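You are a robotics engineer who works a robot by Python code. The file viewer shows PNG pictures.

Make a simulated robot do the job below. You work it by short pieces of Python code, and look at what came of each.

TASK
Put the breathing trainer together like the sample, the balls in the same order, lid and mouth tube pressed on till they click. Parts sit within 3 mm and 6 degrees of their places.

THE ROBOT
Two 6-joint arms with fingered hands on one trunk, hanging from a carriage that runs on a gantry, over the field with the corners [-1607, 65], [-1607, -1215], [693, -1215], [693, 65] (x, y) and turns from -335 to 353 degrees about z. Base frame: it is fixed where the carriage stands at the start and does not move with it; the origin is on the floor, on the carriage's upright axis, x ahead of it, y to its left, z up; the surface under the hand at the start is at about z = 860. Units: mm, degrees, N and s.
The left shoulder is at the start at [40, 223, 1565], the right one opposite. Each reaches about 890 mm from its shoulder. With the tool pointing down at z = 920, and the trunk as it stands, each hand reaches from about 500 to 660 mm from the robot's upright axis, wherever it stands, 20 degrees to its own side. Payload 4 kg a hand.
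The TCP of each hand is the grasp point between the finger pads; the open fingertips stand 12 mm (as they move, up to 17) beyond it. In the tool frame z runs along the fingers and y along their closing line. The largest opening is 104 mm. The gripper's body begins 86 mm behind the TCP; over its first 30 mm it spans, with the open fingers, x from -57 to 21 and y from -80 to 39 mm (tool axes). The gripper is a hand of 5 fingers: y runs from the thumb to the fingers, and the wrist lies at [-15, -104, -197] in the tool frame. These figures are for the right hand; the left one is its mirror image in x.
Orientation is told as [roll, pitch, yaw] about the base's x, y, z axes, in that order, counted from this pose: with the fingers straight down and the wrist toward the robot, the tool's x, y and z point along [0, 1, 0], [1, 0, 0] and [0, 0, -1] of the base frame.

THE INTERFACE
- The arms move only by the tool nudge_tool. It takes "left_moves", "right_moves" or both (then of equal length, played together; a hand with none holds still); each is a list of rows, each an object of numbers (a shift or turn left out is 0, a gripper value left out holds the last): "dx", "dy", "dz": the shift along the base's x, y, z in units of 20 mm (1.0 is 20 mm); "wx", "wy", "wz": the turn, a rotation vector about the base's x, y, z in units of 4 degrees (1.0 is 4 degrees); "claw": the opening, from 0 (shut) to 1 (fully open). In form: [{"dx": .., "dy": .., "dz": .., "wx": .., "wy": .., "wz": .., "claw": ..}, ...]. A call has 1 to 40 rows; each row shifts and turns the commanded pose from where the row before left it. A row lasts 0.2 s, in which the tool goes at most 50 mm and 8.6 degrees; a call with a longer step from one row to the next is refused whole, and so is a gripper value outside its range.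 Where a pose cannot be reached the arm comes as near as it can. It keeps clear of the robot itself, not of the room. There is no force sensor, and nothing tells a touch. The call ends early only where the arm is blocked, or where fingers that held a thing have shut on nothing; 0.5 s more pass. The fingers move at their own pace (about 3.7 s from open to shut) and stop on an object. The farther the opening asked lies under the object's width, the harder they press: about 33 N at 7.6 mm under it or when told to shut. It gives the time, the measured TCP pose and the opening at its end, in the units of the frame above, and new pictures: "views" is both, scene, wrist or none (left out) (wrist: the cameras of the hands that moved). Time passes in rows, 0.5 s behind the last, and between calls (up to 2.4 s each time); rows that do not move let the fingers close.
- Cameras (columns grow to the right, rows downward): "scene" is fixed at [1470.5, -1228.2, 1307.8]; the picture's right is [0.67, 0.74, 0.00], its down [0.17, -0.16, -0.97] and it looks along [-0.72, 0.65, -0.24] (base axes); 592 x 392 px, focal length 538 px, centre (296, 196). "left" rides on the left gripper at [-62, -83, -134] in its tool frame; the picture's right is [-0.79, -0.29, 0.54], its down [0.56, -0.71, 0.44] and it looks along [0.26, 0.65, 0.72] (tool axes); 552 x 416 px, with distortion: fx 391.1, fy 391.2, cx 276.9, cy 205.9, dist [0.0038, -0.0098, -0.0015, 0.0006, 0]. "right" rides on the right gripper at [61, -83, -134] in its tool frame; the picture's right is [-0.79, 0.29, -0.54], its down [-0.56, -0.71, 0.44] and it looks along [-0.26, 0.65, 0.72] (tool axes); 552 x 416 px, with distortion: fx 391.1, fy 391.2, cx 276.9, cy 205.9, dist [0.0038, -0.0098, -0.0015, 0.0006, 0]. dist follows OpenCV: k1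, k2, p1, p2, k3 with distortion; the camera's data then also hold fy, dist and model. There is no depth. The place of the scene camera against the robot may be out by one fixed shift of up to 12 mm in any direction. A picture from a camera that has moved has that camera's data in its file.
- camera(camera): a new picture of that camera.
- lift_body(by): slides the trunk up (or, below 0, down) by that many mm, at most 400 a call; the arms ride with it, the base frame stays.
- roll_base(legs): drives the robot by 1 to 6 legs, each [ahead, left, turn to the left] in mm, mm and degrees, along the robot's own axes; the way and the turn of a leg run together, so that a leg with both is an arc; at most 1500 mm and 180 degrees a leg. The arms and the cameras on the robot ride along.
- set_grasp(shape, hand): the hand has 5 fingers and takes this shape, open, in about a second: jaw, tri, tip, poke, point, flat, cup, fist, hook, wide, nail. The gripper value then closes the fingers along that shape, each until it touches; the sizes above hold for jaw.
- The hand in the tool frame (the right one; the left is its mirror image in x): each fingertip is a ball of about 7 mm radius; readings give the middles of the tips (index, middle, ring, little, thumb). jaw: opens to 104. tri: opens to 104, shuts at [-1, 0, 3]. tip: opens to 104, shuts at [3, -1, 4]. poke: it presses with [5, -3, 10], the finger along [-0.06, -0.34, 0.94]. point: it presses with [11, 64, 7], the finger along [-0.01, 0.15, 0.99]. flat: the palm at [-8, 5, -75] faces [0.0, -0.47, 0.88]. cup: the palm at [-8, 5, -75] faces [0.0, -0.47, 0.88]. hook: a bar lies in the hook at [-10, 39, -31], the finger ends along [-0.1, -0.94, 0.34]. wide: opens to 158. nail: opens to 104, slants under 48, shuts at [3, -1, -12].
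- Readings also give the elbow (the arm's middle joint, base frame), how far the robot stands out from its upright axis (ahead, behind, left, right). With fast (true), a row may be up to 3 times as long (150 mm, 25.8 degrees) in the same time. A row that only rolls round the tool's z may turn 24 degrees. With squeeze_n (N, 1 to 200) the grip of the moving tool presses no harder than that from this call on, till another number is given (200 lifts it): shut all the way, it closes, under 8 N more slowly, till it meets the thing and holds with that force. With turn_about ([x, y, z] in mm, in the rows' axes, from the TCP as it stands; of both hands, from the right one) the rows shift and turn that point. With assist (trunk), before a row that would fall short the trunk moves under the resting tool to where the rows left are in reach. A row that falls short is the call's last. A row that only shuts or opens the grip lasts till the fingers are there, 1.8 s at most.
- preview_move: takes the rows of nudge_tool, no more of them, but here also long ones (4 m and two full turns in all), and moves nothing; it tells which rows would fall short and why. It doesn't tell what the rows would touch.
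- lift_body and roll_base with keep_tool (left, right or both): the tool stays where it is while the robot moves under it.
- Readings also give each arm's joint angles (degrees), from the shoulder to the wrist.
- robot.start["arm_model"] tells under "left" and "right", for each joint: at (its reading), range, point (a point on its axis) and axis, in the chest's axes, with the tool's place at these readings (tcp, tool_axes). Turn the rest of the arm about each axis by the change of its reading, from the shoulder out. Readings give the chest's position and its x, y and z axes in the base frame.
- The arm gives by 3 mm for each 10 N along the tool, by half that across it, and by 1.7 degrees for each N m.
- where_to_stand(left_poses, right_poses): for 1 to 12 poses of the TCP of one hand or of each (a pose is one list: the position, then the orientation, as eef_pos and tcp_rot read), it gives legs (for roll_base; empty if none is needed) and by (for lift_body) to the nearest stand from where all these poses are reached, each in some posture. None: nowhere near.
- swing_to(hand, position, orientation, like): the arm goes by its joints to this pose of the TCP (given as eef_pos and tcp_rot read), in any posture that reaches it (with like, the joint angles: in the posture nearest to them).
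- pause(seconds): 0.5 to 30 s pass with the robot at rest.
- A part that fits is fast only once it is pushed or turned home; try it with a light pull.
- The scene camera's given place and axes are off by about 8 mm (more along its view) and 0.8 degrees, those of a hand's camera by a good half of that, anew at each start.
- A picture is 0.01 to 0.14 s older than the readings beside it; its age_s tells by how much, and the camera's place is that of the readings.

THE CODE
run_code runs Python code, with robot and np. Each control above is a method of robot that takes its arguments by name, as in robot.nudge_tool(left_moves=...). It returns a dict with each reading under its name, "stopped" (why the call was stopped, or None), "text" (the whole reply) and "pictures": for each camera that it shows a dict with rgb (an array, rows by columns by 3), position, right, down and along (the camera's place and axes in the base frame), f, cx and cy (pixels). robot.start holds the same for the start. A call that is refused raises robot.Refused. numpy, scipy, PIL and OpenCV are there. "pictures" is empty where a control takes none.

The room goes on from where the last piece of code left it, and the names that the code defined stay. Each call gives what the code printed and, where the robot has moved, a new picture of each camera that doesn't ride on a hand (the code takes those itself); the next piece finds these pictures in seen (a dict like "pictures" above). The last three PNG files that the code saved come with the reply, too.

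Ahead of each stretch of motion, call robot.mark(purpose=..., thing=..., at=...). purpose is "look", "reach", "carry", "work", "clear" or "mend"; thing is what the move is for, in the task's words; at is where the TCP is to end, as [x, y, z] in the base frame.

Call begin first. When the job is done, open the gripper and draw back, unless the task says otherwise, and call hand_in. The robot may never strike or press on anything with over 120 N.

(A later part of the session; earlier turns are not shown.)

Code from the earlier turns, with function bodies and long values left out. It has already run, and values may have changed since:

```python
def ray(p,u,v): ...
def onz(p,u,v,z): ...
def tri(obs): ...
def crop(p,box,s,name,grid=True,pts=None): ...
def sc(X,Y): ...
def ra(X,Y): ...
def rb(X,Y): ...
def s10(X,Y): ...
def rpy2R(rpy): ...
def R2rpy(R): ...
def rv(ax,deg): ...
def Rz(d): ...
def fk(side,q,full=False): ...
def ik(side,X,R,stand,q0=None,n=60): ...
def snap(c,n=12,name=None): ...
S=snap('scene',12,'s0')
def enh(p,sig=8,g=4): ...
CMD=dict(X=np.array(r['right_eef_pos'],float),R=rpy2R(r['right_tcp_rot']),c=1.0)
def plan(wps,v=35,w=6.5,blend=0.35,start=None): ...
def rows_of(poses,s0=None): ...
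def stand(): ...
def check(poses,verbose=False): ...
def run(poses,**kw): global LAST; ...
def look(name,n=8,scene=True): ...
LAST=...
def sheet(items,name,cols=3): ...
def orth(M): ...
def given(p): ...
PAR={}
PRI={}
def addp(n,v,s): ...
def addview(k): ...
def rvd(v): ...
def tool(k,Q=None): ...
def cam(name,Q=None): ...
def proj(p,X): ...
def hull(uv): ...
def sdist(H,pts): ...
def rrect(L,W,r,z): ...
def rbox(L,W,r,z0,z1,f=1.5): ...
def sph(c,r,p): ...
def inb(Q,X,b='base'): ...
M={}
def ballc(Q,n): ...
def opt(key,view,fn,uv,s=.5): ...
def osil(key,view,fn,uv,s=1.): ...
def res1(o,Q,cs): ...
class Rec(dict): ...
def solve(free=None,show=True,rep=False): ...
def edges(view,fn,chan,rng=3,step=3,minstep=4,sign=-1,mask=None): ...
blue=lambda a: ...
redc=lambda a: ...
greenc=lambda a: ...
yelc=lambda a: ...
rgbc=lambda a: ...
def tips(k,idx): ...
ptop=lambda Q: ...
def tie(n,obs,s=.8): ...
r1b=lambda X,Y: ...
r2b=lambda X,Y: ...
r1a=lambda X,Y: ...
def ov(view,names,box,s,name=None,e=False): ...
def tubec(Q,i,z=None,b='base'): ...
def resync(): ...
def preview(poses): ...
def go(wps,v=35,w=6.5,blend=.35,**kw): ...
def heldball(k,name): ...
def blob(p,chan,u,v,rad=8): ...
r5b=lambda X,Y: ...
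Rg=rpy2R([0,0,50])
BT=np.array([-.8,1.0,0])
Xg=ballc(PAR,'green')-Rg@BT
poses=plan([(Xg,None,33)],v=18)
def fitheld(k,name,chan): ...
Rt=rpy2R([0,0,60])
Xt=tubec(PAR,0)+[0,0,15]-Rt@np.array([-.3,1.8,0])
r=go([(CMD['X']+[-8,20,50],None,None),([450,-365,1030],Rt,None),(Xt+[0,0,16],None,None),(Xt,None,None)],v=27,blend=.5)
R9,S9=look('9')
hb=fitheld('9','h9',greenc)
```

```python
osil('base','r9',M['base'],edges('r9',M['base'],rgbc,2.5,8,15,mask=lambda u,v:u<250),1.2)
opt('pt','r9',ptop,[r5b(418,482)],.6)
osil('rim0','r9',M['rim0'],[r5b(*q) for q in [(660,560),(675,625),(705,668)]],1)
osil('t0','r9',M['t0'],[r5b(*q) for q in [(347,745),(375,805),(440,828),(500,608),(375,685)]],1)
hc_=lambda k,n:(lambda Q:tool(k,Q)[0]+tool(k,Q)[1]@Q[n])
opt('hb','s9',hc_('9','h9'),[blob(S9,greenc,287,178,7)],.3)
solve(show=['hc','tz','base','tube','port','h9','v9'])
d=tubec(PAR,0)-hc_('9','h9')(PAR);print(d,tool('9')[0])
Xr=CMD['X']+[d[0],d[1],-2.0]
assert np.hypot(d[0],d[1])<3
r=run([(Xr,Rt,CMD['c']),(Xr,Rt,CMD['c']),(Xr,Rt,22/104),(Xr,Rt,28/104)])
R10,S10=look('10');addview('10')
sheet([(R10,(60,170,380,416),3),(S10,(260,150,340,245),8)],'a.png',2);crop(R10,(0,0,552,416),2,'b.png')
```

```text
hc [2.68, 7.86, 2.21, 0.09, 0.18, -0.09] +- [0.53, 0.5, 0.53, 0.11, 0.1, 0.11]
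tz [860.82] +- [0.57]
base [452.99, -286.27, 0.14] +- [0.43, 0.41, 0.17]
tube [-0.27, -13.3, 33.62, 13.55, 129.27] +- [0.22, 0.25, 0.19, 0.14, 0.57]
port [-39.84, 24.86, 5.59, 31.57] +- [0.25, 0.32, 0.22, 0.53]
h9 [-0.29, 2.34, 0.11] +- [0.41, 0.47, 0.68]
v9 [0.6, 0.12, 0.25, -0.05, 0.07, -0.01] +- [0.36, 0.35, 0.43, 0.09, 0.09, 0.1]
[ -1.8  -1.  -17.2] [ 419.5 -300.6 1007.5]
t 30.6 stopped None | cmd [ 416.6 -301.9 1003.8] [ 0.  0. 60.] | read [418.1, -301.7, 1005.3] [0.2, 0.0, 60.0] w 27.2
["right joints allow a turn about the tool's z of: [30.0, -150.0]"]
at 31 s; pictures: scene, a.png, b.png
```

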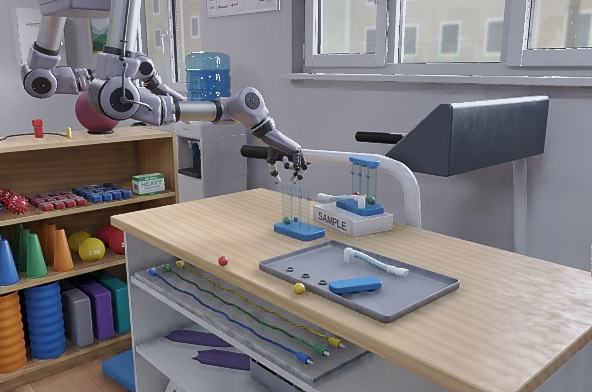

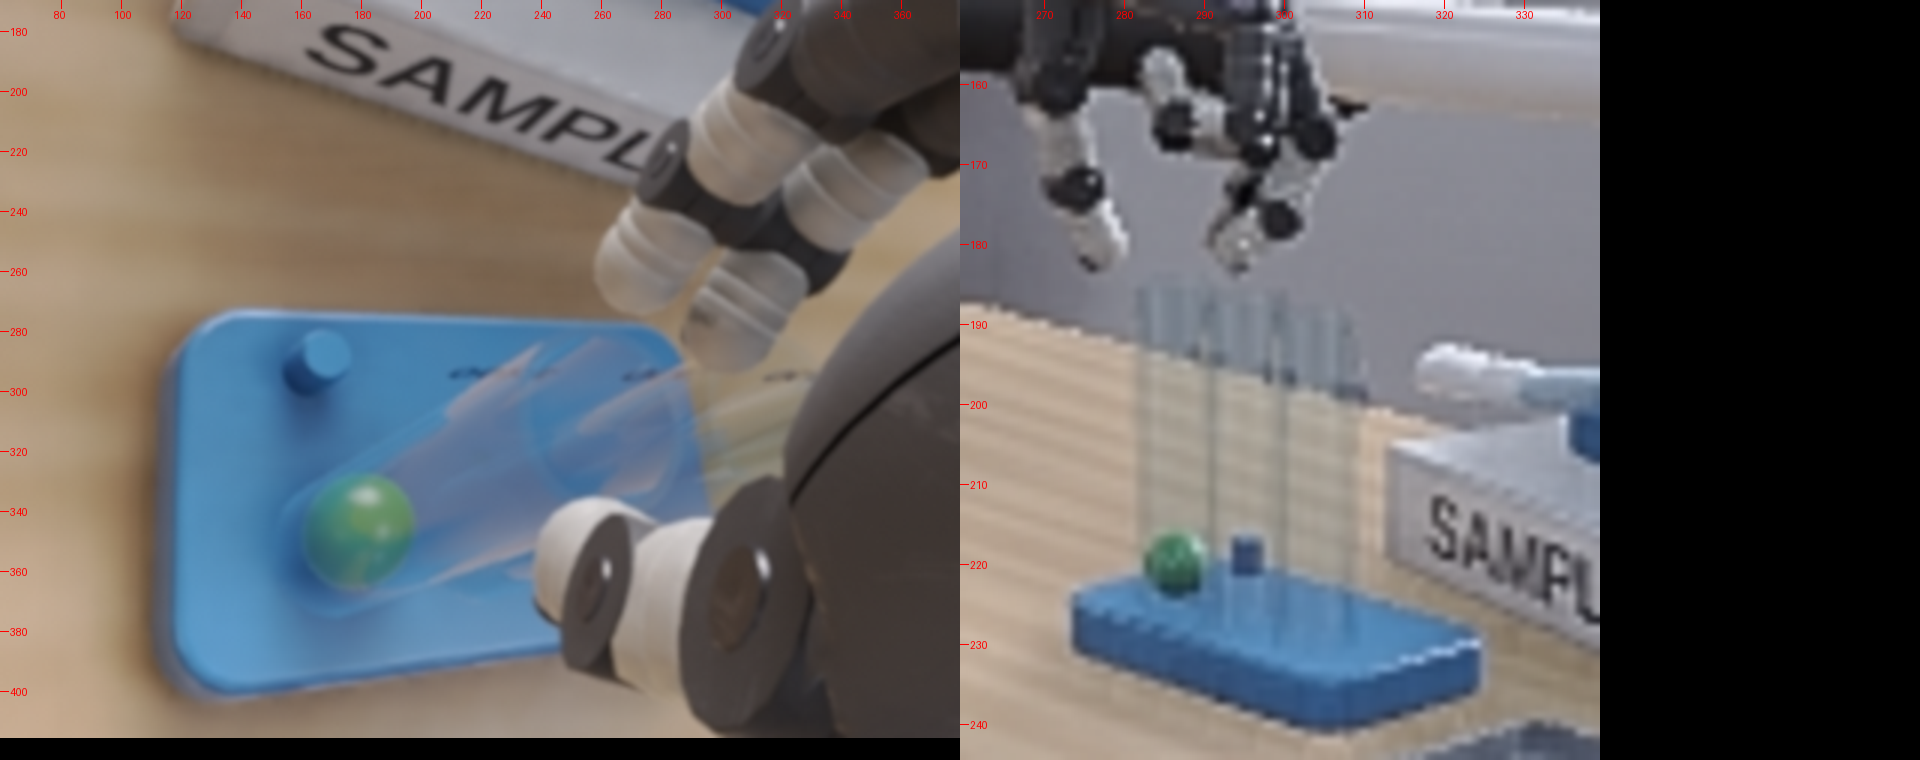

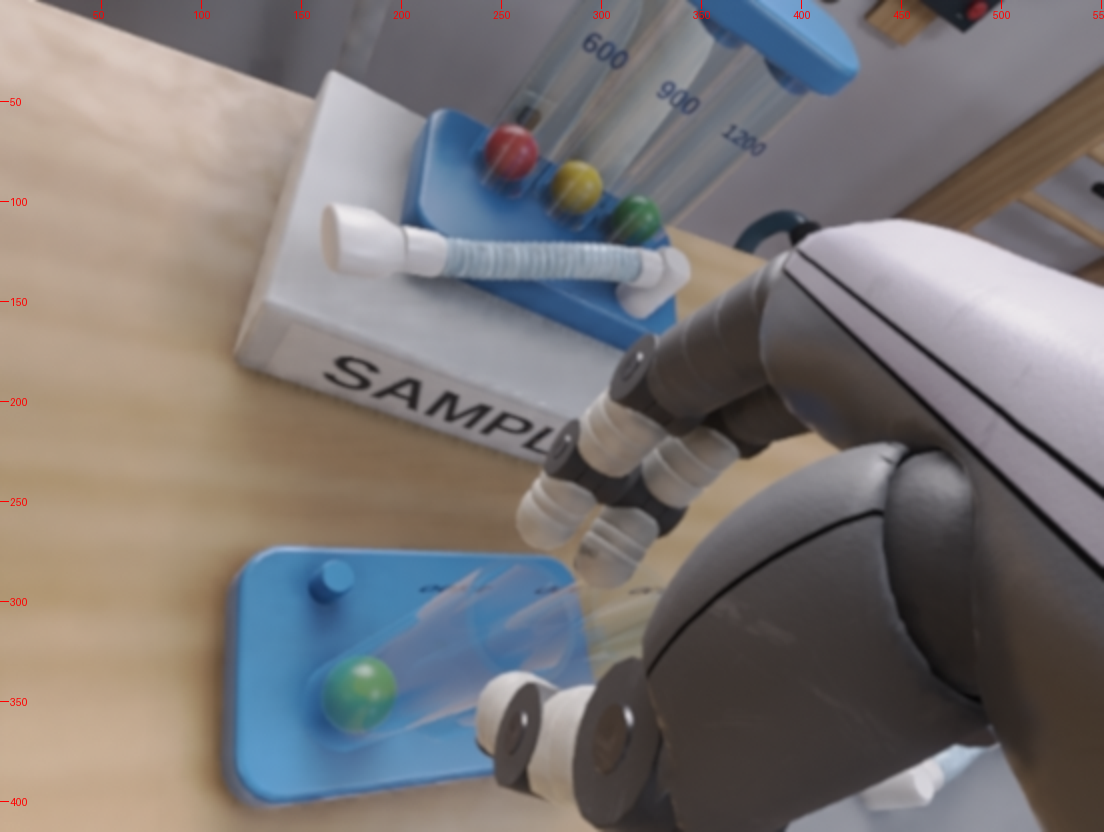

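```python
CMD['X']=CMD['X']+[.6,0,0]
Rg=rpy2R([0,0,48]);BT=np.array([-.6,1.0,0]);Xg=ballc(PAR,'red2')-Rg@BT;Xg[2]=873
robot.mark(purpose='mend',thing='red ball',at=Xg.tolist())
print(ik('right',Xg,Rg,stand(),LAST['right_joint angles']))
r=go([(CMD['X']+[4,-18,16],None,33),([450,-400,1020],None,38),(Xg+[0,0,38],Rg,38)],blend=.5)
R11,S11=look('11');addview('11');print(r['right_fingertips'],tool('11')[0],R2rpy(tool('11')[1]))
osil('red2','r11',M['red2'],edges('r11',M['red2'],redc,8,7,12),1.5)
solve(show=['red2','tz','v11'])
ov('r11',['red2'],(0,0,552,416),2,'a.png');
```

```text
(array([-46.1,  15.1,   0. ,  78.5, -68.1, -19.5, 115.5]), 0.0018985327259390756, np.float64(19.9217188734236))
n 12 margin 14.9 max dq 12.2 err 0.1 q [-51.1  15.5   0.   89.5 -55.4 -23.6 102.4]
t 33.5 stopped None | cmd [ 511.  -573.6  911. ] [ 0.  0. 48.] | read [508.7, -572.4, 910.9] [0.0, 0.4, 48.0] w 36.5
["right joints allow a turn about the tool's z of: [130.0, -20.0]"]
[[8.0, 24.8, 3.9], [-11.2, 25.5, 4.1], [-25.6, -6.8, -56.3], [-41.5, -10.5, -61.8], [0.4, -27.0, 2.7]] [ 508.1 -572.6  908.7] [ 0.1  0.4 48.1]
red2 [512.26, -574.17] +- [0.7, 0.54]
tz [860.74] +- [0.55]
v11 [0.1, 0.2, 0.12, 0.01, -0.0, 0.0] +- [0.48, 0.45, 0.48, 0.1, 0.1, 0.1]
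at 33 s; pictures: scene, a.png
```

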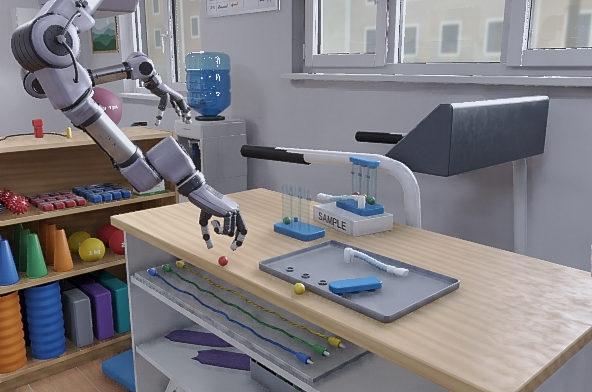

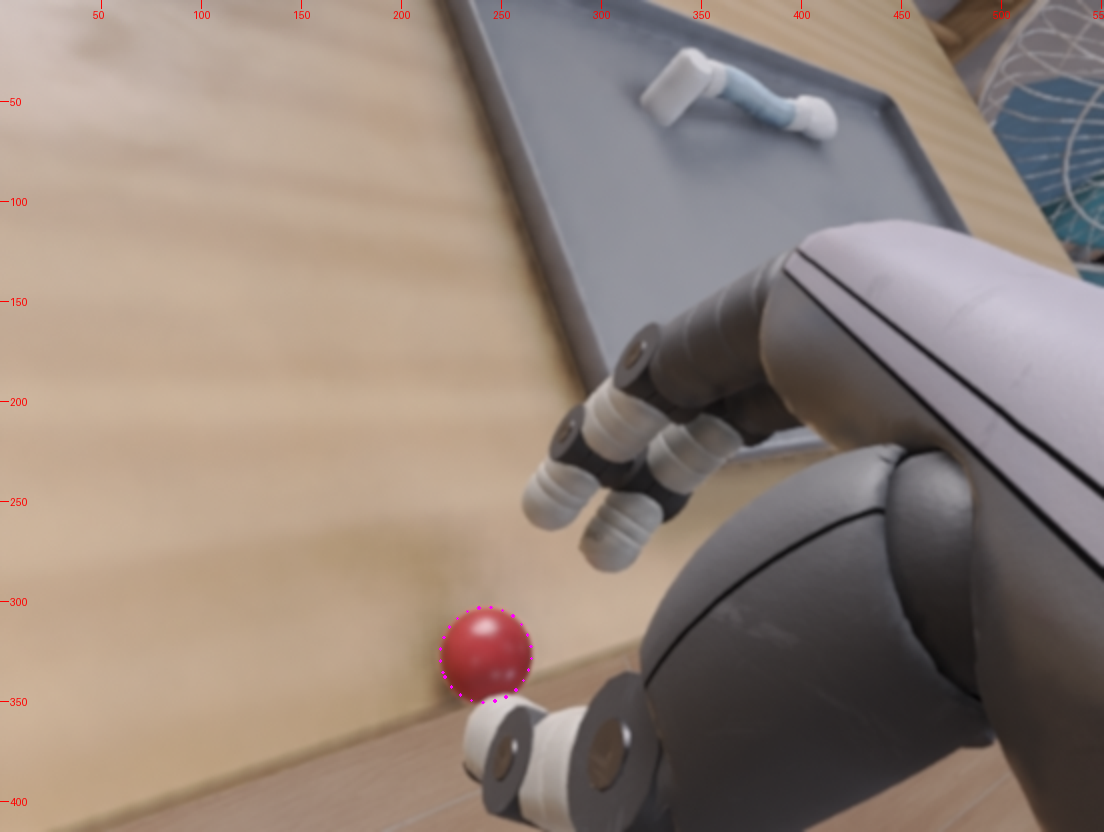

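```python
Xg=ballc(PAR,'red2')-Rg@BT;Xg[2]=873.3
r=go([(Xg+[1,-.3,0.3],None,34)],v=16)
R12,S12=look('12');addview('12');print(r['right_fingertips'],tool('12')[0],R2rpy(tool('12')[1]))
osil('red2','r12',M['red2'],edges('r12',M['red2'],rgbc,6,7,12),1.5)
solve(show=['red2','tz','v12'])
X,R=tool('12');print('ball in tool',R.T@(ballc(PAR,'red2')-X))
sheet([ov('r12',['red2'],(180,200,380,416),4),(S12,(190,215,270,285),10)],'a.png',2)
```

```text
n 5 margin 15.3 max dq 4.3 err 0.2 q [-46.3  15.4   0.   78.6 -68.1 -19.5 115.7]
t 34.7 stopped None | cmd [ 512.1 -574.8  873.6] [ 0.  0. 48.] | read [511.6, -574.5, 875.2] [0.0, 0.4, 48.1] w 34.9
["right joints allow a turn about the tool's z of: [130.0, -10.0]"]
[[7.8, 23.6, 4.6], [-10.6, 25.5, 4.3], [-25.6, -6.8, -56.3], [-41.5, -10.5, -61.8], [0.0, -25.9, 2.5]] [ 511.2 -575.   874.6] [-0.1  0.4 48. ]
red2 [513.28, -574.67] +- [0.59, 0.43]
tz [860.86] +- [0.55]
v12 [-0.75, 0.43, -0.49, 0.0, 0.0, 0.0] +- [0.41, 0.36, 0.45, 0.1, 0.1, 0.1]
ball in tool [-2.2  1.9  2.3]
at 35 s; pictures: scene, a.png
```

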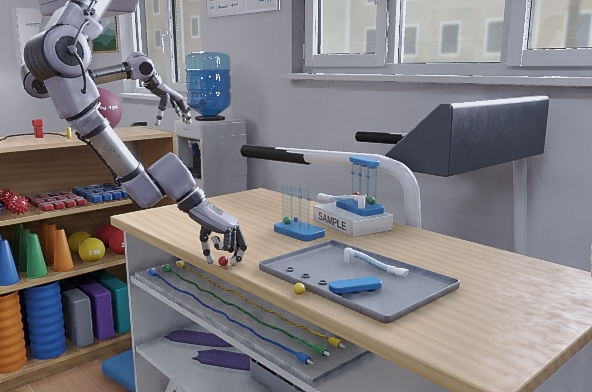

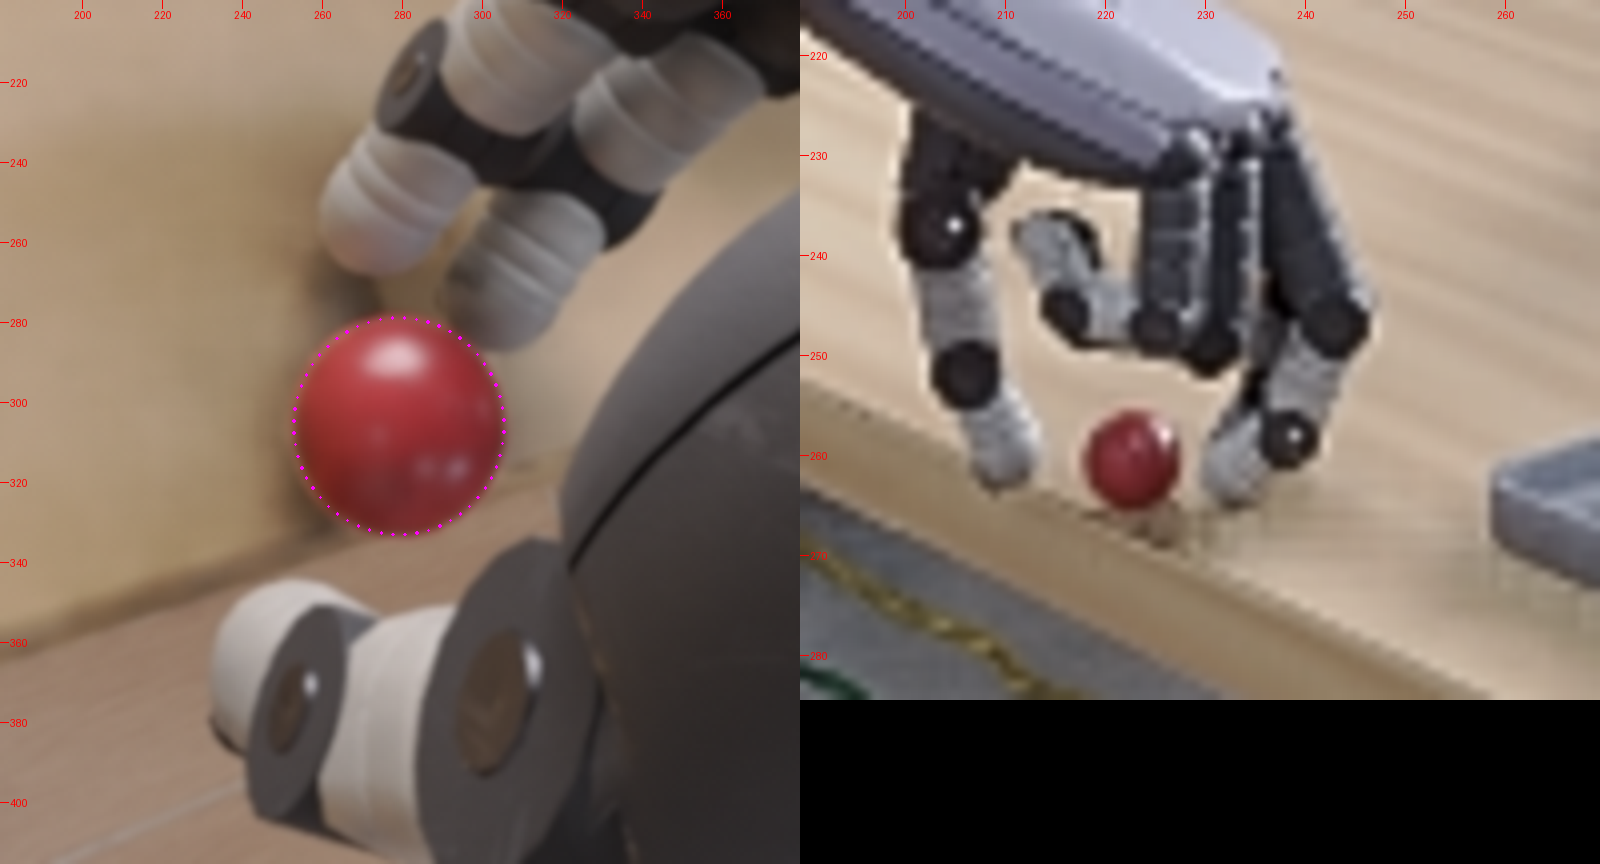

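```python
Xg=CMD['X']+Rg@np.array([-1.4,.9,2.0])
r=run([(Xg,Rg,30/104),(Xg,Rg,26/104),(Xg,Rg,21.5/104),(Xg,Rg,17.2/104)],squeeze_n=5)
R13,S13=look('13');addview('13');print(r['right_fingertips'],tool('13')[0],R2rpy(tool('13')[1]))
hb=fitheld('13','h13',redc)
sheet([ov('r13',[hb],(180,200,380,416),4),ov('s13',[hb],(190,215,270,285),10)],'a.png',2)
```

```text
t 36.8 stopped None | cmd [ 513.8 -575.1  871.6] [ 0.  0. 48.] | read [512.6, -574.0, 872.8] [0.1, 0.4, 48.1] w 20.1
["right joints allow a turn about the tool's z of: [130.0, -10.0]"]
[[7.2, 15.9, 4.0], [-9.9, 16.4, 2.1], [-25.4, -6.7, -61.8], [-41.8, -10.2, -65.7], [0.4, -16.1, 1.9]] [ 511.9 -575.   872.2] [ 0.   0.4 48. ]
ball in tool [-1.   0.9 -0.2]
at 37 s; pictures: scene, a.png
```

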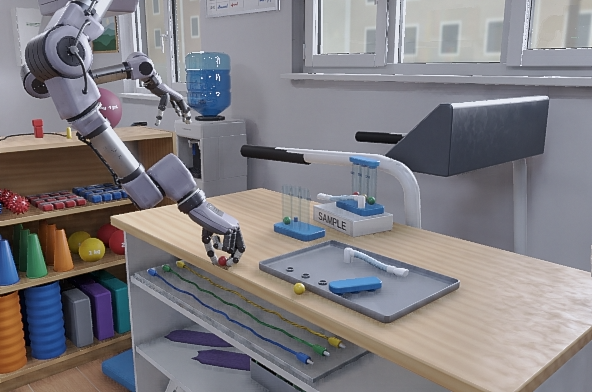

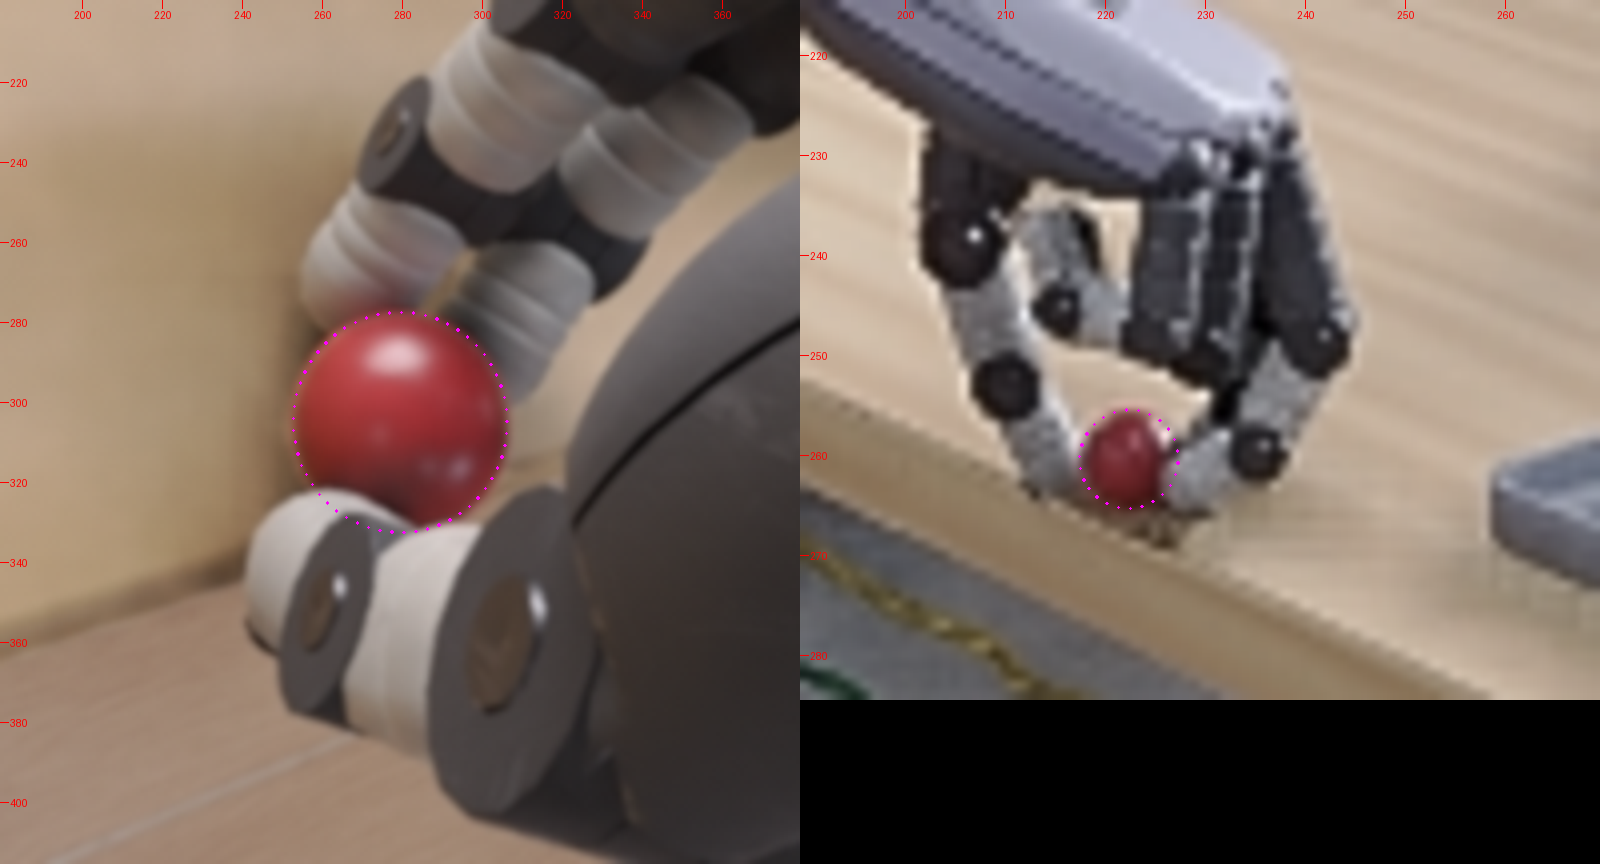

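```python
Xt=tubec(PAR,2)+[0,0,14.5]-Rt@np.array([-.6,1.4,0])
robot.mark(purpose='carry',thing='red ball',at=Xt.tolist())
X0=CMD['X'].copy();c0=CMD['c']
pre=[(X0+[0,.5,3],Rg,c0),(X0+[0,3,9],Rg,c0)]
poses=pre+plan([(X0+[-2,60,45],None,None),([492,-372,1030],Rt,None),(Xt+[0,0,16],None,None),(Xt,None,None)],v=27,blend=.5,start=dict(X=pre[-1][0],R=Rg,c=c0))
check(poses);assert 'every row is in reach' in preview(poses)['text'];r=run(poses)
R14,S14=look('14');addview('14');print(r['right_fingertips'],tool('14')[0],R2rpy(tool('14')[1]))
hb=fitheld('14','h14',redc)
osil('base','r14',M['base'],edges('r14',M['base'],rgbc,3.5,8,15,mask=lambda u,v:u<235),1.2)
opt('hb','s14',hc_('14','h14'),[blob(S14,redc,*proj(cam('s14'),hc_('14','h14')(PAR))[0],7)],.3)
solve(show=['base','tube','h14','v14'])
d=tubec(PAR,2)-hc_('14','h14')(PAR);print('to go',d)
sheet([ov('r14',[hb,'base','t0','t1','t2','rim2'],(0,170,340,416),3),ov('s14',[hb,'t0','t1','t2'],(265,150,335,225),10)],'a.png',2)
crop(R14,(0,0,552,416),2,'b.png')
```

```text
n 17 margin 19.1 max dq 10.7 err 0.1 q [-17.2   8.4   0.  103.7 -13.  -54.9  36.5]
t 40.7 stopped None | cmd [ 485.1 -300.5 1004.6] [ 0.  0. 60.] | read [483.8, -299.9, 1005.6] [0.0, 0.2, 59.7] w 15.3
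["right joints allow a turn about the tool's z of: [120.0, -150.0]"]
[[6.2, 14.8, 4.2], [-10.1, 16.6, 3.8], [-26.1, -6.9, -57.4], [-41.7, -9.4, -64.0], [0.1, -17.9, 2.7]] [ 483.7 -299.9 1006. ] [-0.1  0.3 59.9]
ball in tool [-1.7  0.3  1.1]
base [453.14, -286.18, 0.14] +- [0.41, 0.38, 0.16]
tube [-0.34, -13.31, 33.64, 13.55, 129.2] +- [0.21, 0.24, 0.19, 0.14, 0.55]
h14 [-1.74, 0.6, 1.63] +- [0.4, 0.46, 0.69]
v14 [-0.3, -0.09, -0.36, 0.0, 0.03, -0.02] +- [0.37, 0.34, 0.41, 0.09, 0.09, 0.09]
to go [  1.2   0.9 -13.9]
at 41 s; pictures: scene, b.png
```

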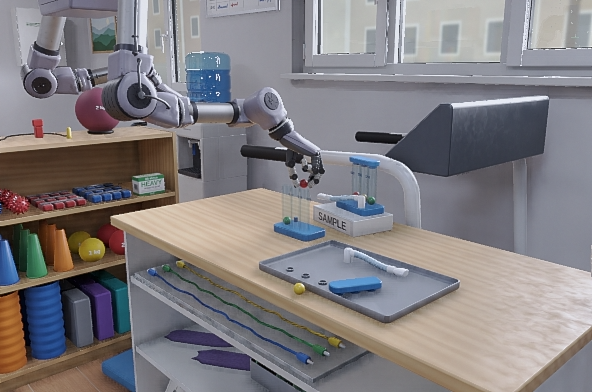

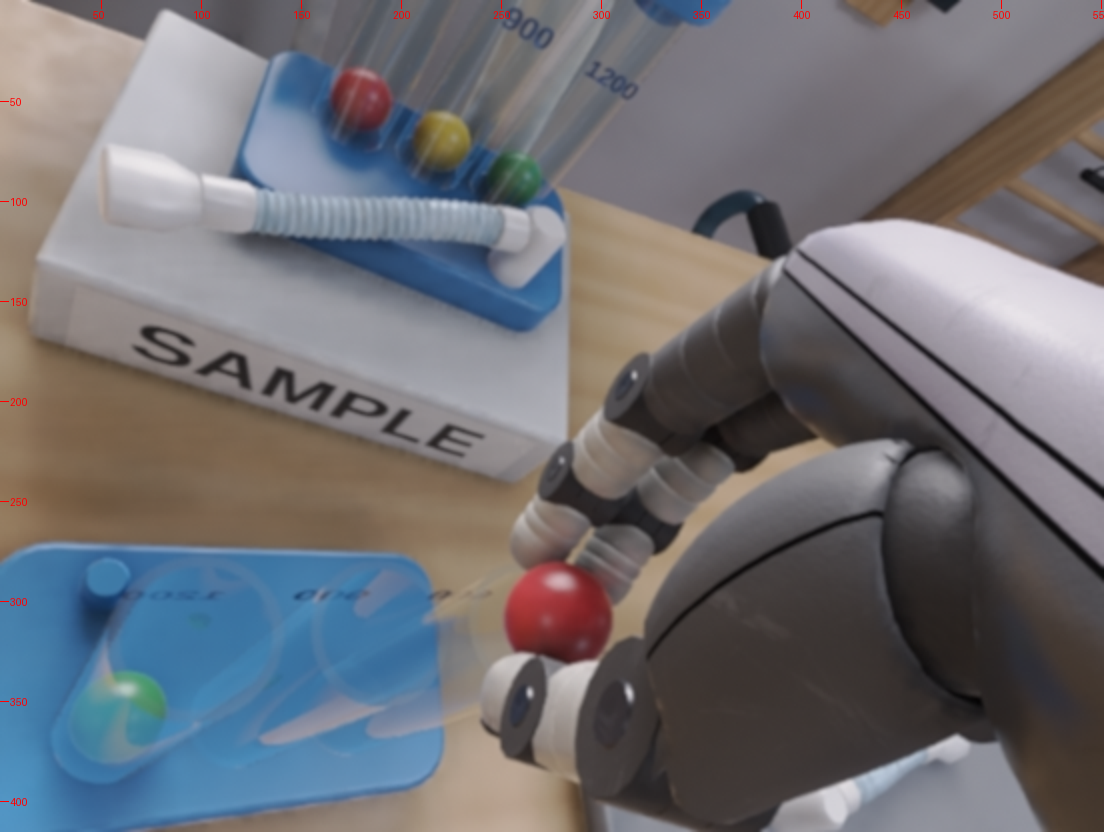

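```python
Xr=CMD['X']+[d[0],d[1],-1.0]
r=run([(Xr,Rt,CMD['c']),(Xr,Rt,CMD['c']),(Xr,Rt,22/104),(Xr,Rt,28/104)])
R15,S15=look('15');addview('15')
crop(enh(R15,8,2.5),(0,230,330,416),4,'a15.png');crop(S15,(255,150,350,305),7,'b15.png')
ps=cam('s0')
print('tray front foot',[onz(ps,u,v,860.8) for u,v in [(262,270),(290,285.2),(320,301.2),(380,321.5)]])
print('tray front top',[onz(ps,u,v,876.5) for u,v in [(262,265),(290,277.5),(320,291.5),(380,315.5)]])
opt('yellow','s0',lambda Q:ballc(Q,'yellow'),[blob(S,yelc,299,288,9)],.4);osil('yellow_s','s0',M['yellow'],edges('s0',M['yellow'],rgbc,1.5,3,12),.8)
solve(show=['yellow'])
```

```text
t 42.7 stopped None | cmd [ 486.4 -299.5 1003.6] [ 0.  0. 60.] | read [484.7, -299.4, 1003.7] [0.0, 0.2, 59.7] w 28.7
["right joints allow a turn about the tool's z of: [120.0, -150.0]"]
tray front foot [array([ 594.7, -527.3,  860.8]), array([ 698. , -537.8,  860.8]), array([ 793.1, -546.6,  860.8]), array([ 922.9, -527.7,  860.8])]
tray front top [array([ 603. , -533.8,  876.5]), array([ 695.9, -536. ,  876.5]), array([ 786.3, -540. ,  876.5]), array([ 927.9, -534.9,  876.5])]
yellow [740.54, -553.46] +- [1.8, 1.71]
at 43 s; pictures: scene, a15.png, b15.png
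```

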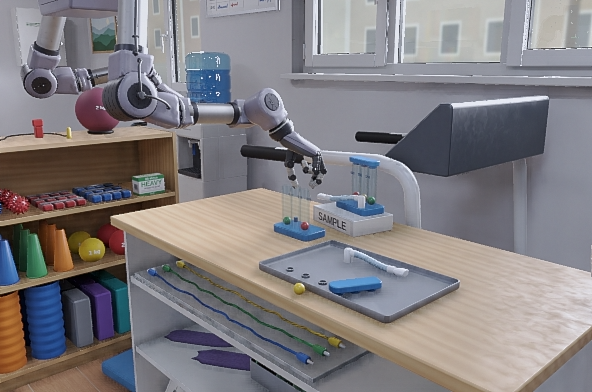

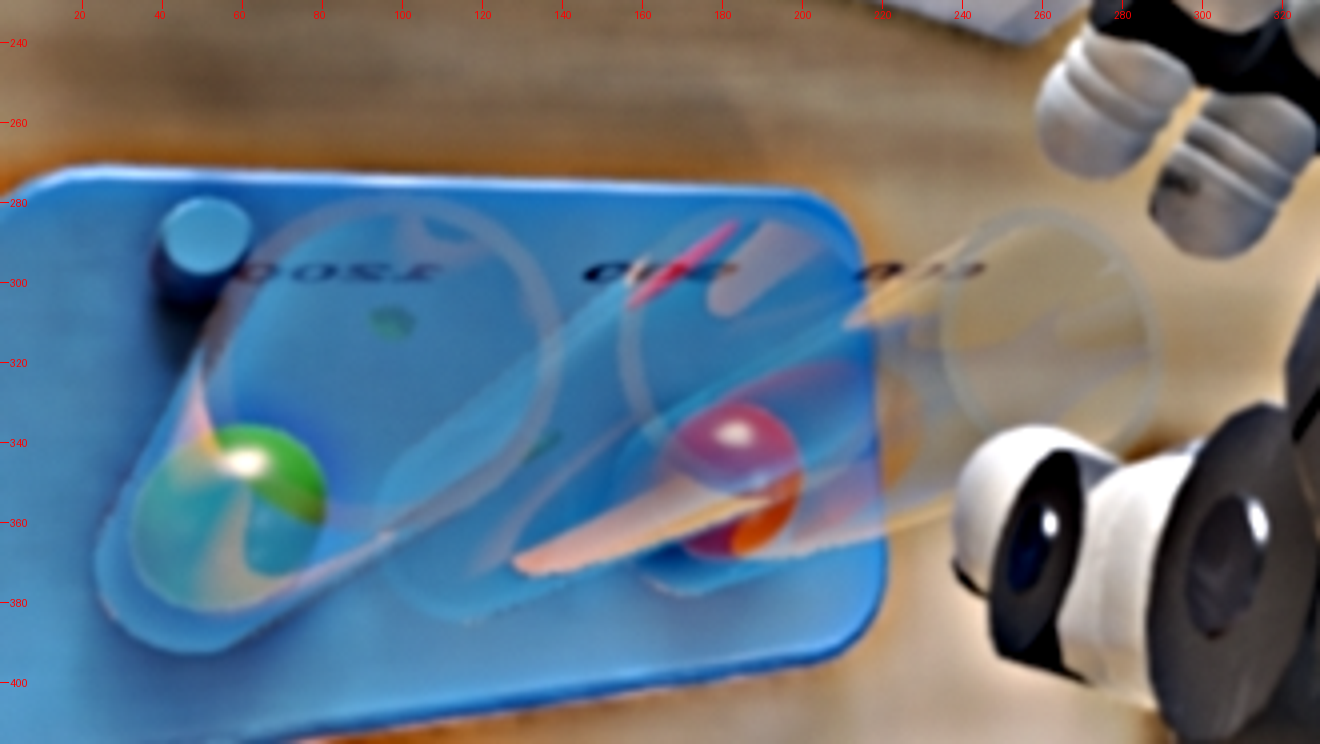

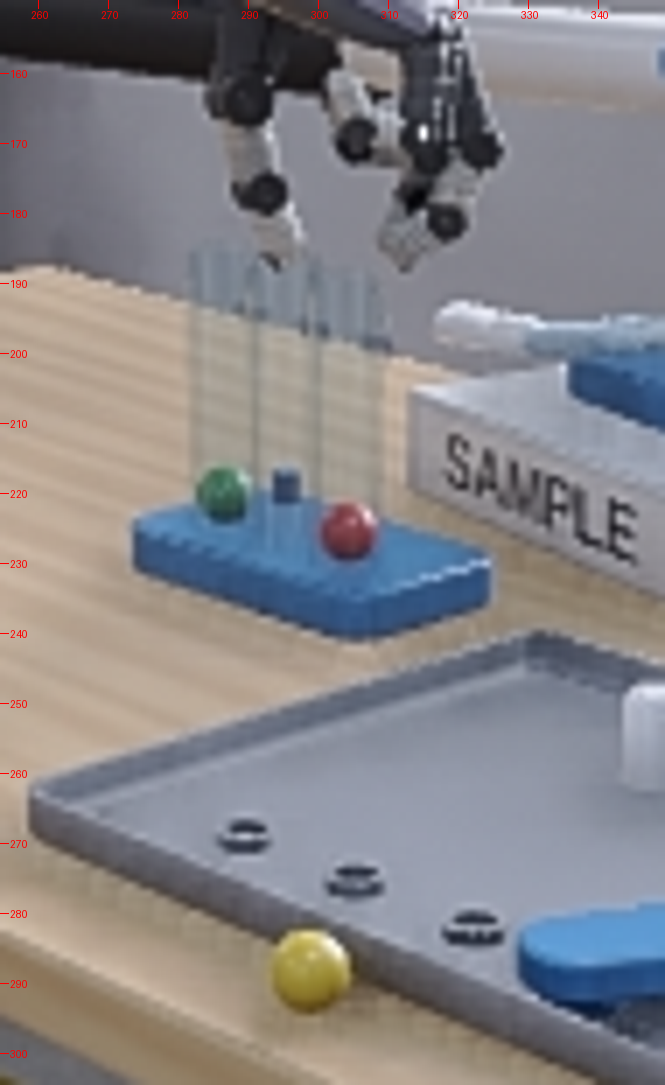

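```python
r15=lambda X,Y:(X/4-.5,230+Y/4-.5)
osil('base','r15',M['base'],edges('r15',M['base'],rgbc,3.5,8,15,mask=lambda u,v:u<235),1.2)
opt('pt','r15',ptop,[r15(206,235)],.6)
osil('rim0','r15',M['rim0'],[r15(*q) for q in [(400,195),(490,222),(545,285),(562,360),(535,440),(480,493),(300,222)]],1)
osil('rim1','r15',M['rim1'],[r15(*q) for q in [(619,350),(632,425),(770,205),(690,228)]],1)
osil('rim2','r15',M['rim2'],[r15(*q) for q in [(938,330),(1040,207),(1120,245),(1163,345),(1140,430),(955,410)]],1)
osil('t0','r15',M['t0'],[r15(*q) for q in [(95,565),(125,628),(195,655),(280,615),(130,480)]],1)
solve(show=['hc','tz','base','tube','port','v15'])
Rg=rpy2R([0,0,0]);Xg=ballc(PAR,'yellow')-Rg@BT;Xg[2]=873
robot.mark(purpose='reach',thing='yellow ball',at=Xg.tolist())
r=go([(CMD['X']+[14,-14,15],None,32),(Xg+[-60,60,100],rpy2R([0,0,12]),38),(Xg+[0,0,42],Rg,38)],blend=.5)
R16,S16=look('16');addview('16');print(r['right_fingertips'],tool('16')[0],R2rpy(tool('16')[1]))
osil('yellow','r16',M['yellow'],edges('r16',M['yellow'],yelc,8,7,10),1.5)
solve(show=['yellow','tz','v16'])
ov('r16',['yellow'],(0,0,552,416),2,'a16.png');
```

```text
hc [2.94, 8.02, 2.43, 0.06, 0.25, -0.0] +- [0.48, 0.45, 0.5, 0.1, 0.09, 0.09]
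tz [861.16] +- [0.51]
base [453.15, -286.38, 0.09] +- [0.39, 0.35, 0.14]
tube [-0.27, -13.16, 33.4, 13.93, 128.72] +- [0.2, 0.2, 0.14, 0.09, 0.49]
port [-39.83, 24.89, 5.61, 31.61] +- [0.21, 0.27, 0.21, 0.5]
v15 [-0.0, 0.52, -0.59, 0.02, -0.01, -0.0] +- [0.3, 0.3, 0.37, 0.08, 0.08, 0.09]
n 13 margin 26.9 max dq 10.1 err 0.2 q [-35.7  35.    0.   76.6 -10.2 -47.4 114.2]
t 45.8 stopped None | cmd [ 739.6 -553.3  915. ] [0. 0. 0.] | read [737.7, -553.4, 916.3] [0.3, 0.0, -0.1] w 38.3
["right joints allow a turn about the tool's z of: [120.0, -30.0]"]
[[7.9, 26.0, 3.7], [-10.0, 25.6, 5.2], [-25.8, -6.6, -55.2], [-41.9, -10.5, -61.8], [0.0, -26.5, 2.8]] [ 737.4 -553.1  915.4] [ 0.3 -0.  -0.1]
yellow [742.06, -554.43] +- [0.65, 0.58]
tz [861.1] +- [0.49]
v16 [-0.13, -0.05, -0.1, -0.0, 0.0, -0.0] +- [0.47, 0.47, 0.49, 0.1, 0.1, 0.1]
at 46 s; pictures: scene, a16.png
```

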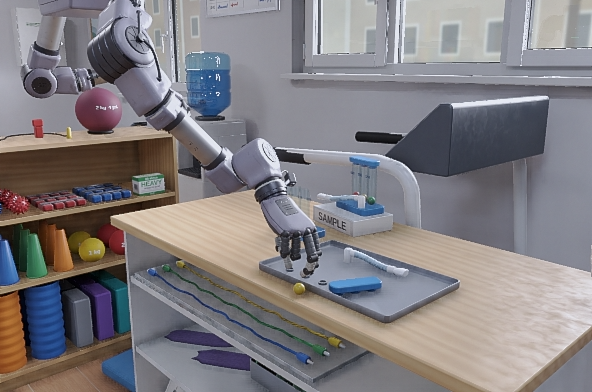

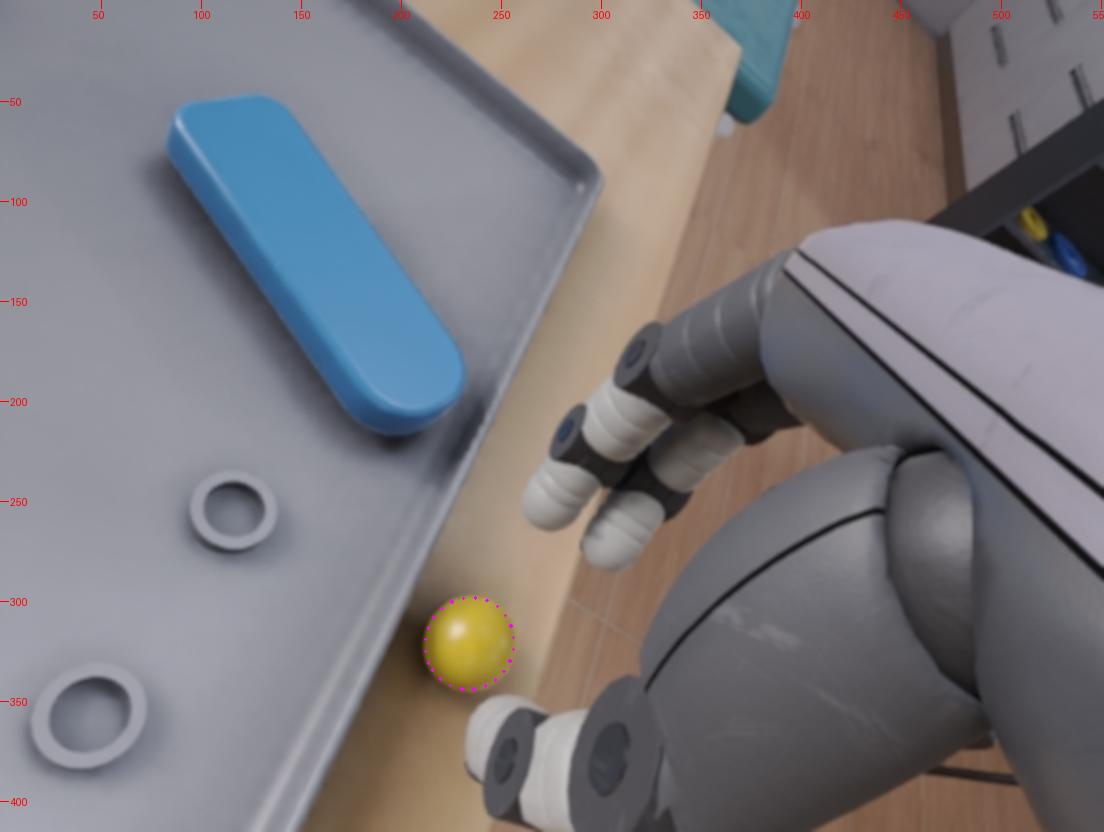

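```python
wall=[onz(cam('r16'),u,v,877) for u,v in [(205,297),(150,415),(298,98)]];print(wall)
assert wall[0][1]>-535
opt('ring3','r16',lambda Q:Q['ring3'],[(116.5,254)],1);opt('ring2','r16',lambda Q:Q['ring2'],[(44.3,357)],1)
Xg=ballc(PAR,'yellow')-Rg@BT;Xg[2]=873.3
r=go([(Xg+[1.5,0,0],None,34)],v=17)
R17,S17=look('17');addview('17')
osil('yellow','r17',M['yellow'],edges('r17',M['yellow'],yelc,7,7,10),1.5)
solve(show=['yellow','tz','v17'])
X,R=tool('17');bt=R.T@(ballc(PAR,'yellow')-X);print('ball in tool',bt)
e=bt-[-.6,1.0,.2];assert np.linalg.norm(e)<4.5
Xg=CMD['X']+Rg@e
r=run([(Xg,Rg,30/104),(Xg,Rg,26/104),(Xg,Rg,21.5/104),(Xg,Rg,17.2/104)],squeeze_n=5)
R18,S18=look('18');addview('18');print(r['right_fingertips'],tool('18')[0],R2rpy(tool('18')[1]))
hb=fitheld('18','h18',yelc)
sheet([ov('r17',['yellow'],(180,200,380,416),3),ov('r18',[hb],(180,200,380,416),3)],'a18.png',2);crop(R18,(0,0,552,416),2,'b18.png')
```

```text
[array([ 742.7, -534.3,  877. ]), array([ 689.5, -534.4,  877. ]), array([ 920.8, -534. ,  877. ])]
n 5 margin 31.1 max dq 4.4 err 0.1 q [-27.9  30.2   0.   62.8 -15.4 -39.9 113.2]
t 47.2 stopped None | cmd [ 742.6 -553.8  873.3] [0. 0. 0.] | read [740.7, -554.7, 875.6] [0.3, 0.0, -0.1] w 36.2
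["right joints allow a turn about the tool's z of: [90.0, -30.0]"]
yellow [742.07, -554.47] +- [0.51, 0.46]
tz [861.1] +- [0.48]
v17 [-0.13, 0.02, -0.17, 0.0, 0.0, 0.0] +- [0.39, 0.38, 0.44, 0.1, 0.1, 0.1]
ball in tool [-0.2  2.   2.1]
t 49.2 stopped None | cmd [ 743.6 -553.4  871.4] [0. 0. 0.] | read [741.3, -554.2, 872.6] [0.3, 0.0, -0.1] w 20.9
["right joints allow a turn about the tool's z of: [90.0, -30.0]"]
[[6.8, 17.2, 3.2], [-9.8, 15.8, 3.2], [-25.8, -7.1, -61.0], [-42.0, -9.2, -66.3], [0.4, -15.7, 1.6]] [ 740.6 -553.8  872.2] [ 0.2 -0.  -0.1]
ball in tool [-0.1  1.1 -0.6]
at 49 s; pictures: scene, a18.png, b18.png
```

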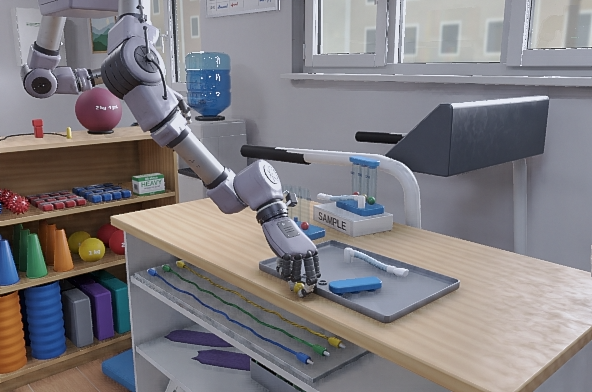

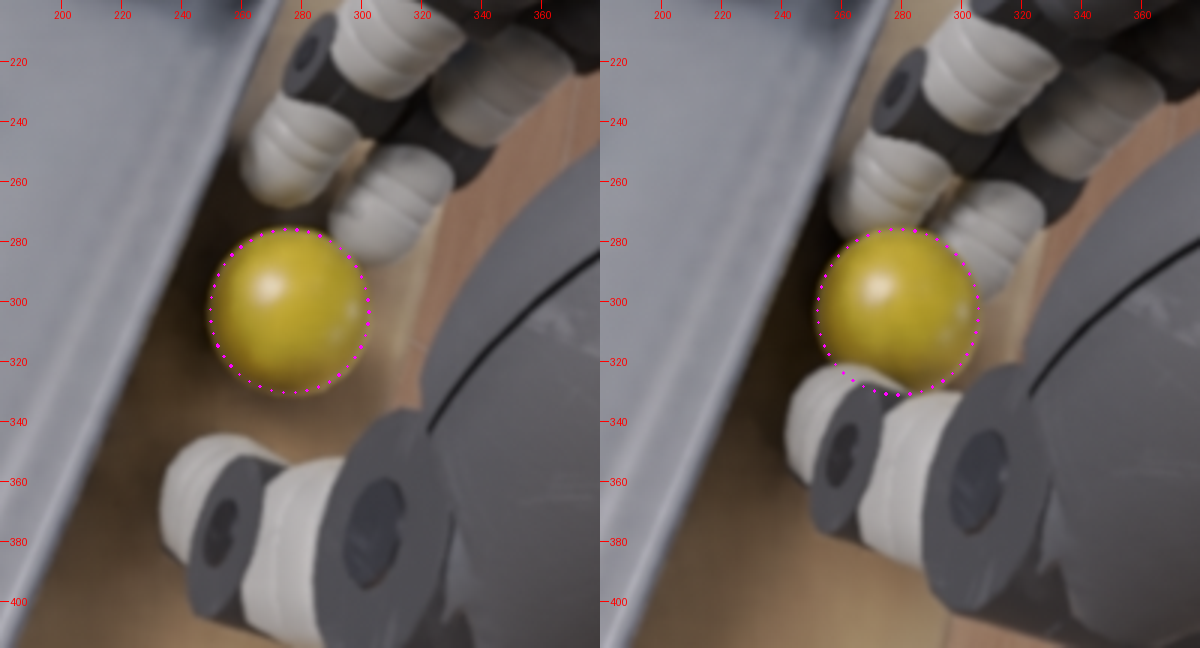

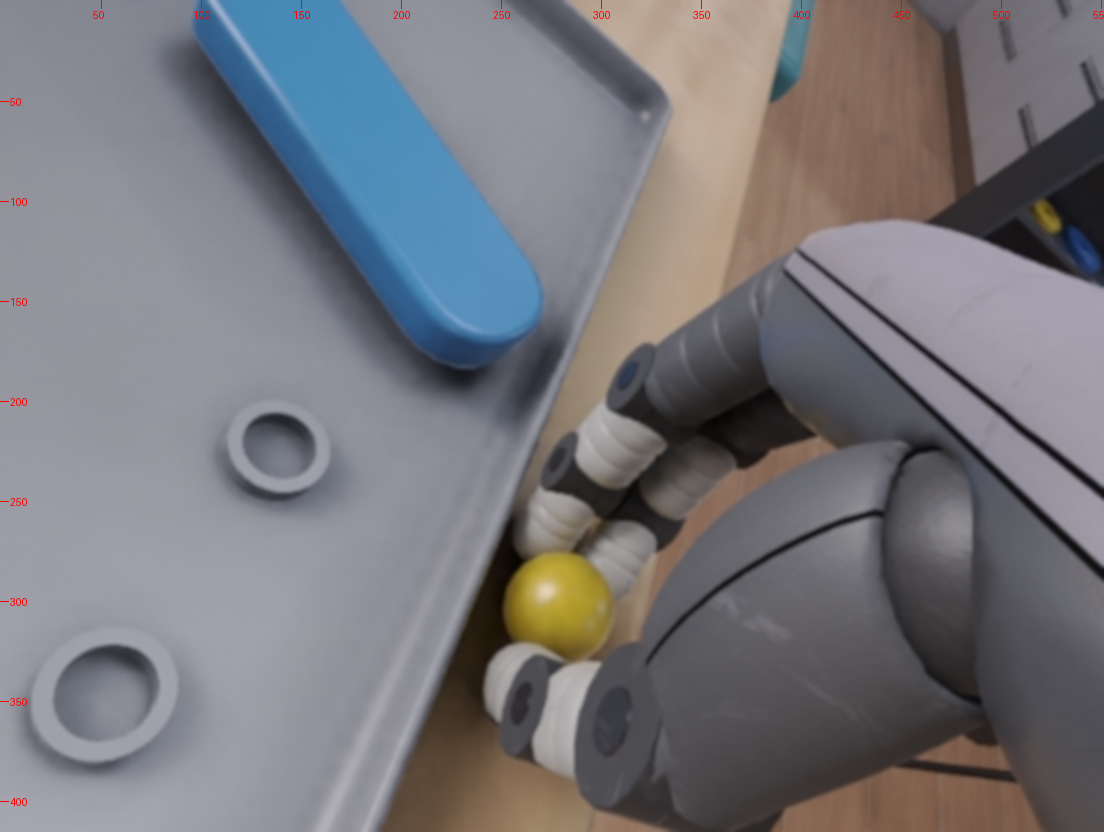

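```python
Rt=rpy2R([0,0,52]);Xt=tubec(PAR,1)+[0,0,14.5]-Rt@np.array([-.6,1.2,0])
robot.mark(purpose='carry',thing='yellow ball',at=Xt.tolist())
X0=CMD['X'].copy();c0=CMD['c']
pre=[(X0+[0,0,3],Rg,c0),(X0+[0,0,10],Rg,c0)]
poses=pre+plan([(X0+[-8,0,48],None,None),([520,-350,1035],Rt,None),(Xt+[0,0,16],None,None),(Xt,None,None)],v=28,blend=.5,start=dict(X=pre[-1][0],R=Rg,c=c0))
check(poses);assert 'every row is in reach' in preview(poses)['text'];r=run(poses)
R19,S19=look('19');addview('19');print(r['right_fingertips'],tool('19')[0],R2rpy(tool('19')[1]))
crop(R19,(0,0,552,416),2,'b19.png')
hb=fitheld('19','h19',yelc)
osil('base','r19',M['base'],edges('r19',M['base'],rgbc,3.5,8,15,mask=lambda u,v:u<235),1.2)
opt('hb','s19',hc_('19','h19'),[blob(S19,yelc,*proj(cam('s19'),hc_('19','h19')(PAR))[0],7)],.3)
solve(show=['base','tube','h19','v19'])
d=tubec(PAR,1)-hc_('19','h19')(PAR);print('to go',d)
sheet([ov('r19',[hb,'base','t0','t1','t2','rim1'],(0,170,340,416),3),ov('s19',[hb,'t0','t1','t2'],(265,150,335,225),10)],'a19.png',2)
```

```text
n 21 margin 22.6 max dq 7.2 err 0.1 q [-15.9  -0.3   0.  102.6 -24.6 -57.5  42.9]
t 53.9 stopped None | cmd [ 451.7 -300.2 1004.3] [ 0.  0. 52.] | read [450.8, -298.8, 1006.3] [0.0, 0.1, 51.7] w 18.1
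["right joints allow a turn about the tool's z of: [110.0, -160.0]"]
[[6.8, 17.2, 3.2], [-9.8, 15.8, 3.2], [-26.9, -5.3, -63.7], [-42.7, -7.6, -69.1], [-0.1, -16.1, 3.1]] [ 450.7 -298.8 1005.7] [ 0.   0.1 51.8]
ball in tool [-0.   1.  -0.4]
base [453.17, -286.28, 0.13] +- [0.37, 0.33, 0.13]
tube [-0.29, -13.19, 33.44, 13.94, 128.77] +- [0.19, 0.2, 0.14, 0.09, 0.48]
h19 [-0.26, 1.31, 0.08] +- [0.38, 0.45, 0.67]
v19 [0.3, -0.56, -0.21, -0.05, -0.03, 0.01] +- [0.32, 0.3, 0.42, 0.09, 0.09, 0.09]
to go [  0.9  -0.9 -15.6]
at 54 s; pictures: scene, b19.png
```

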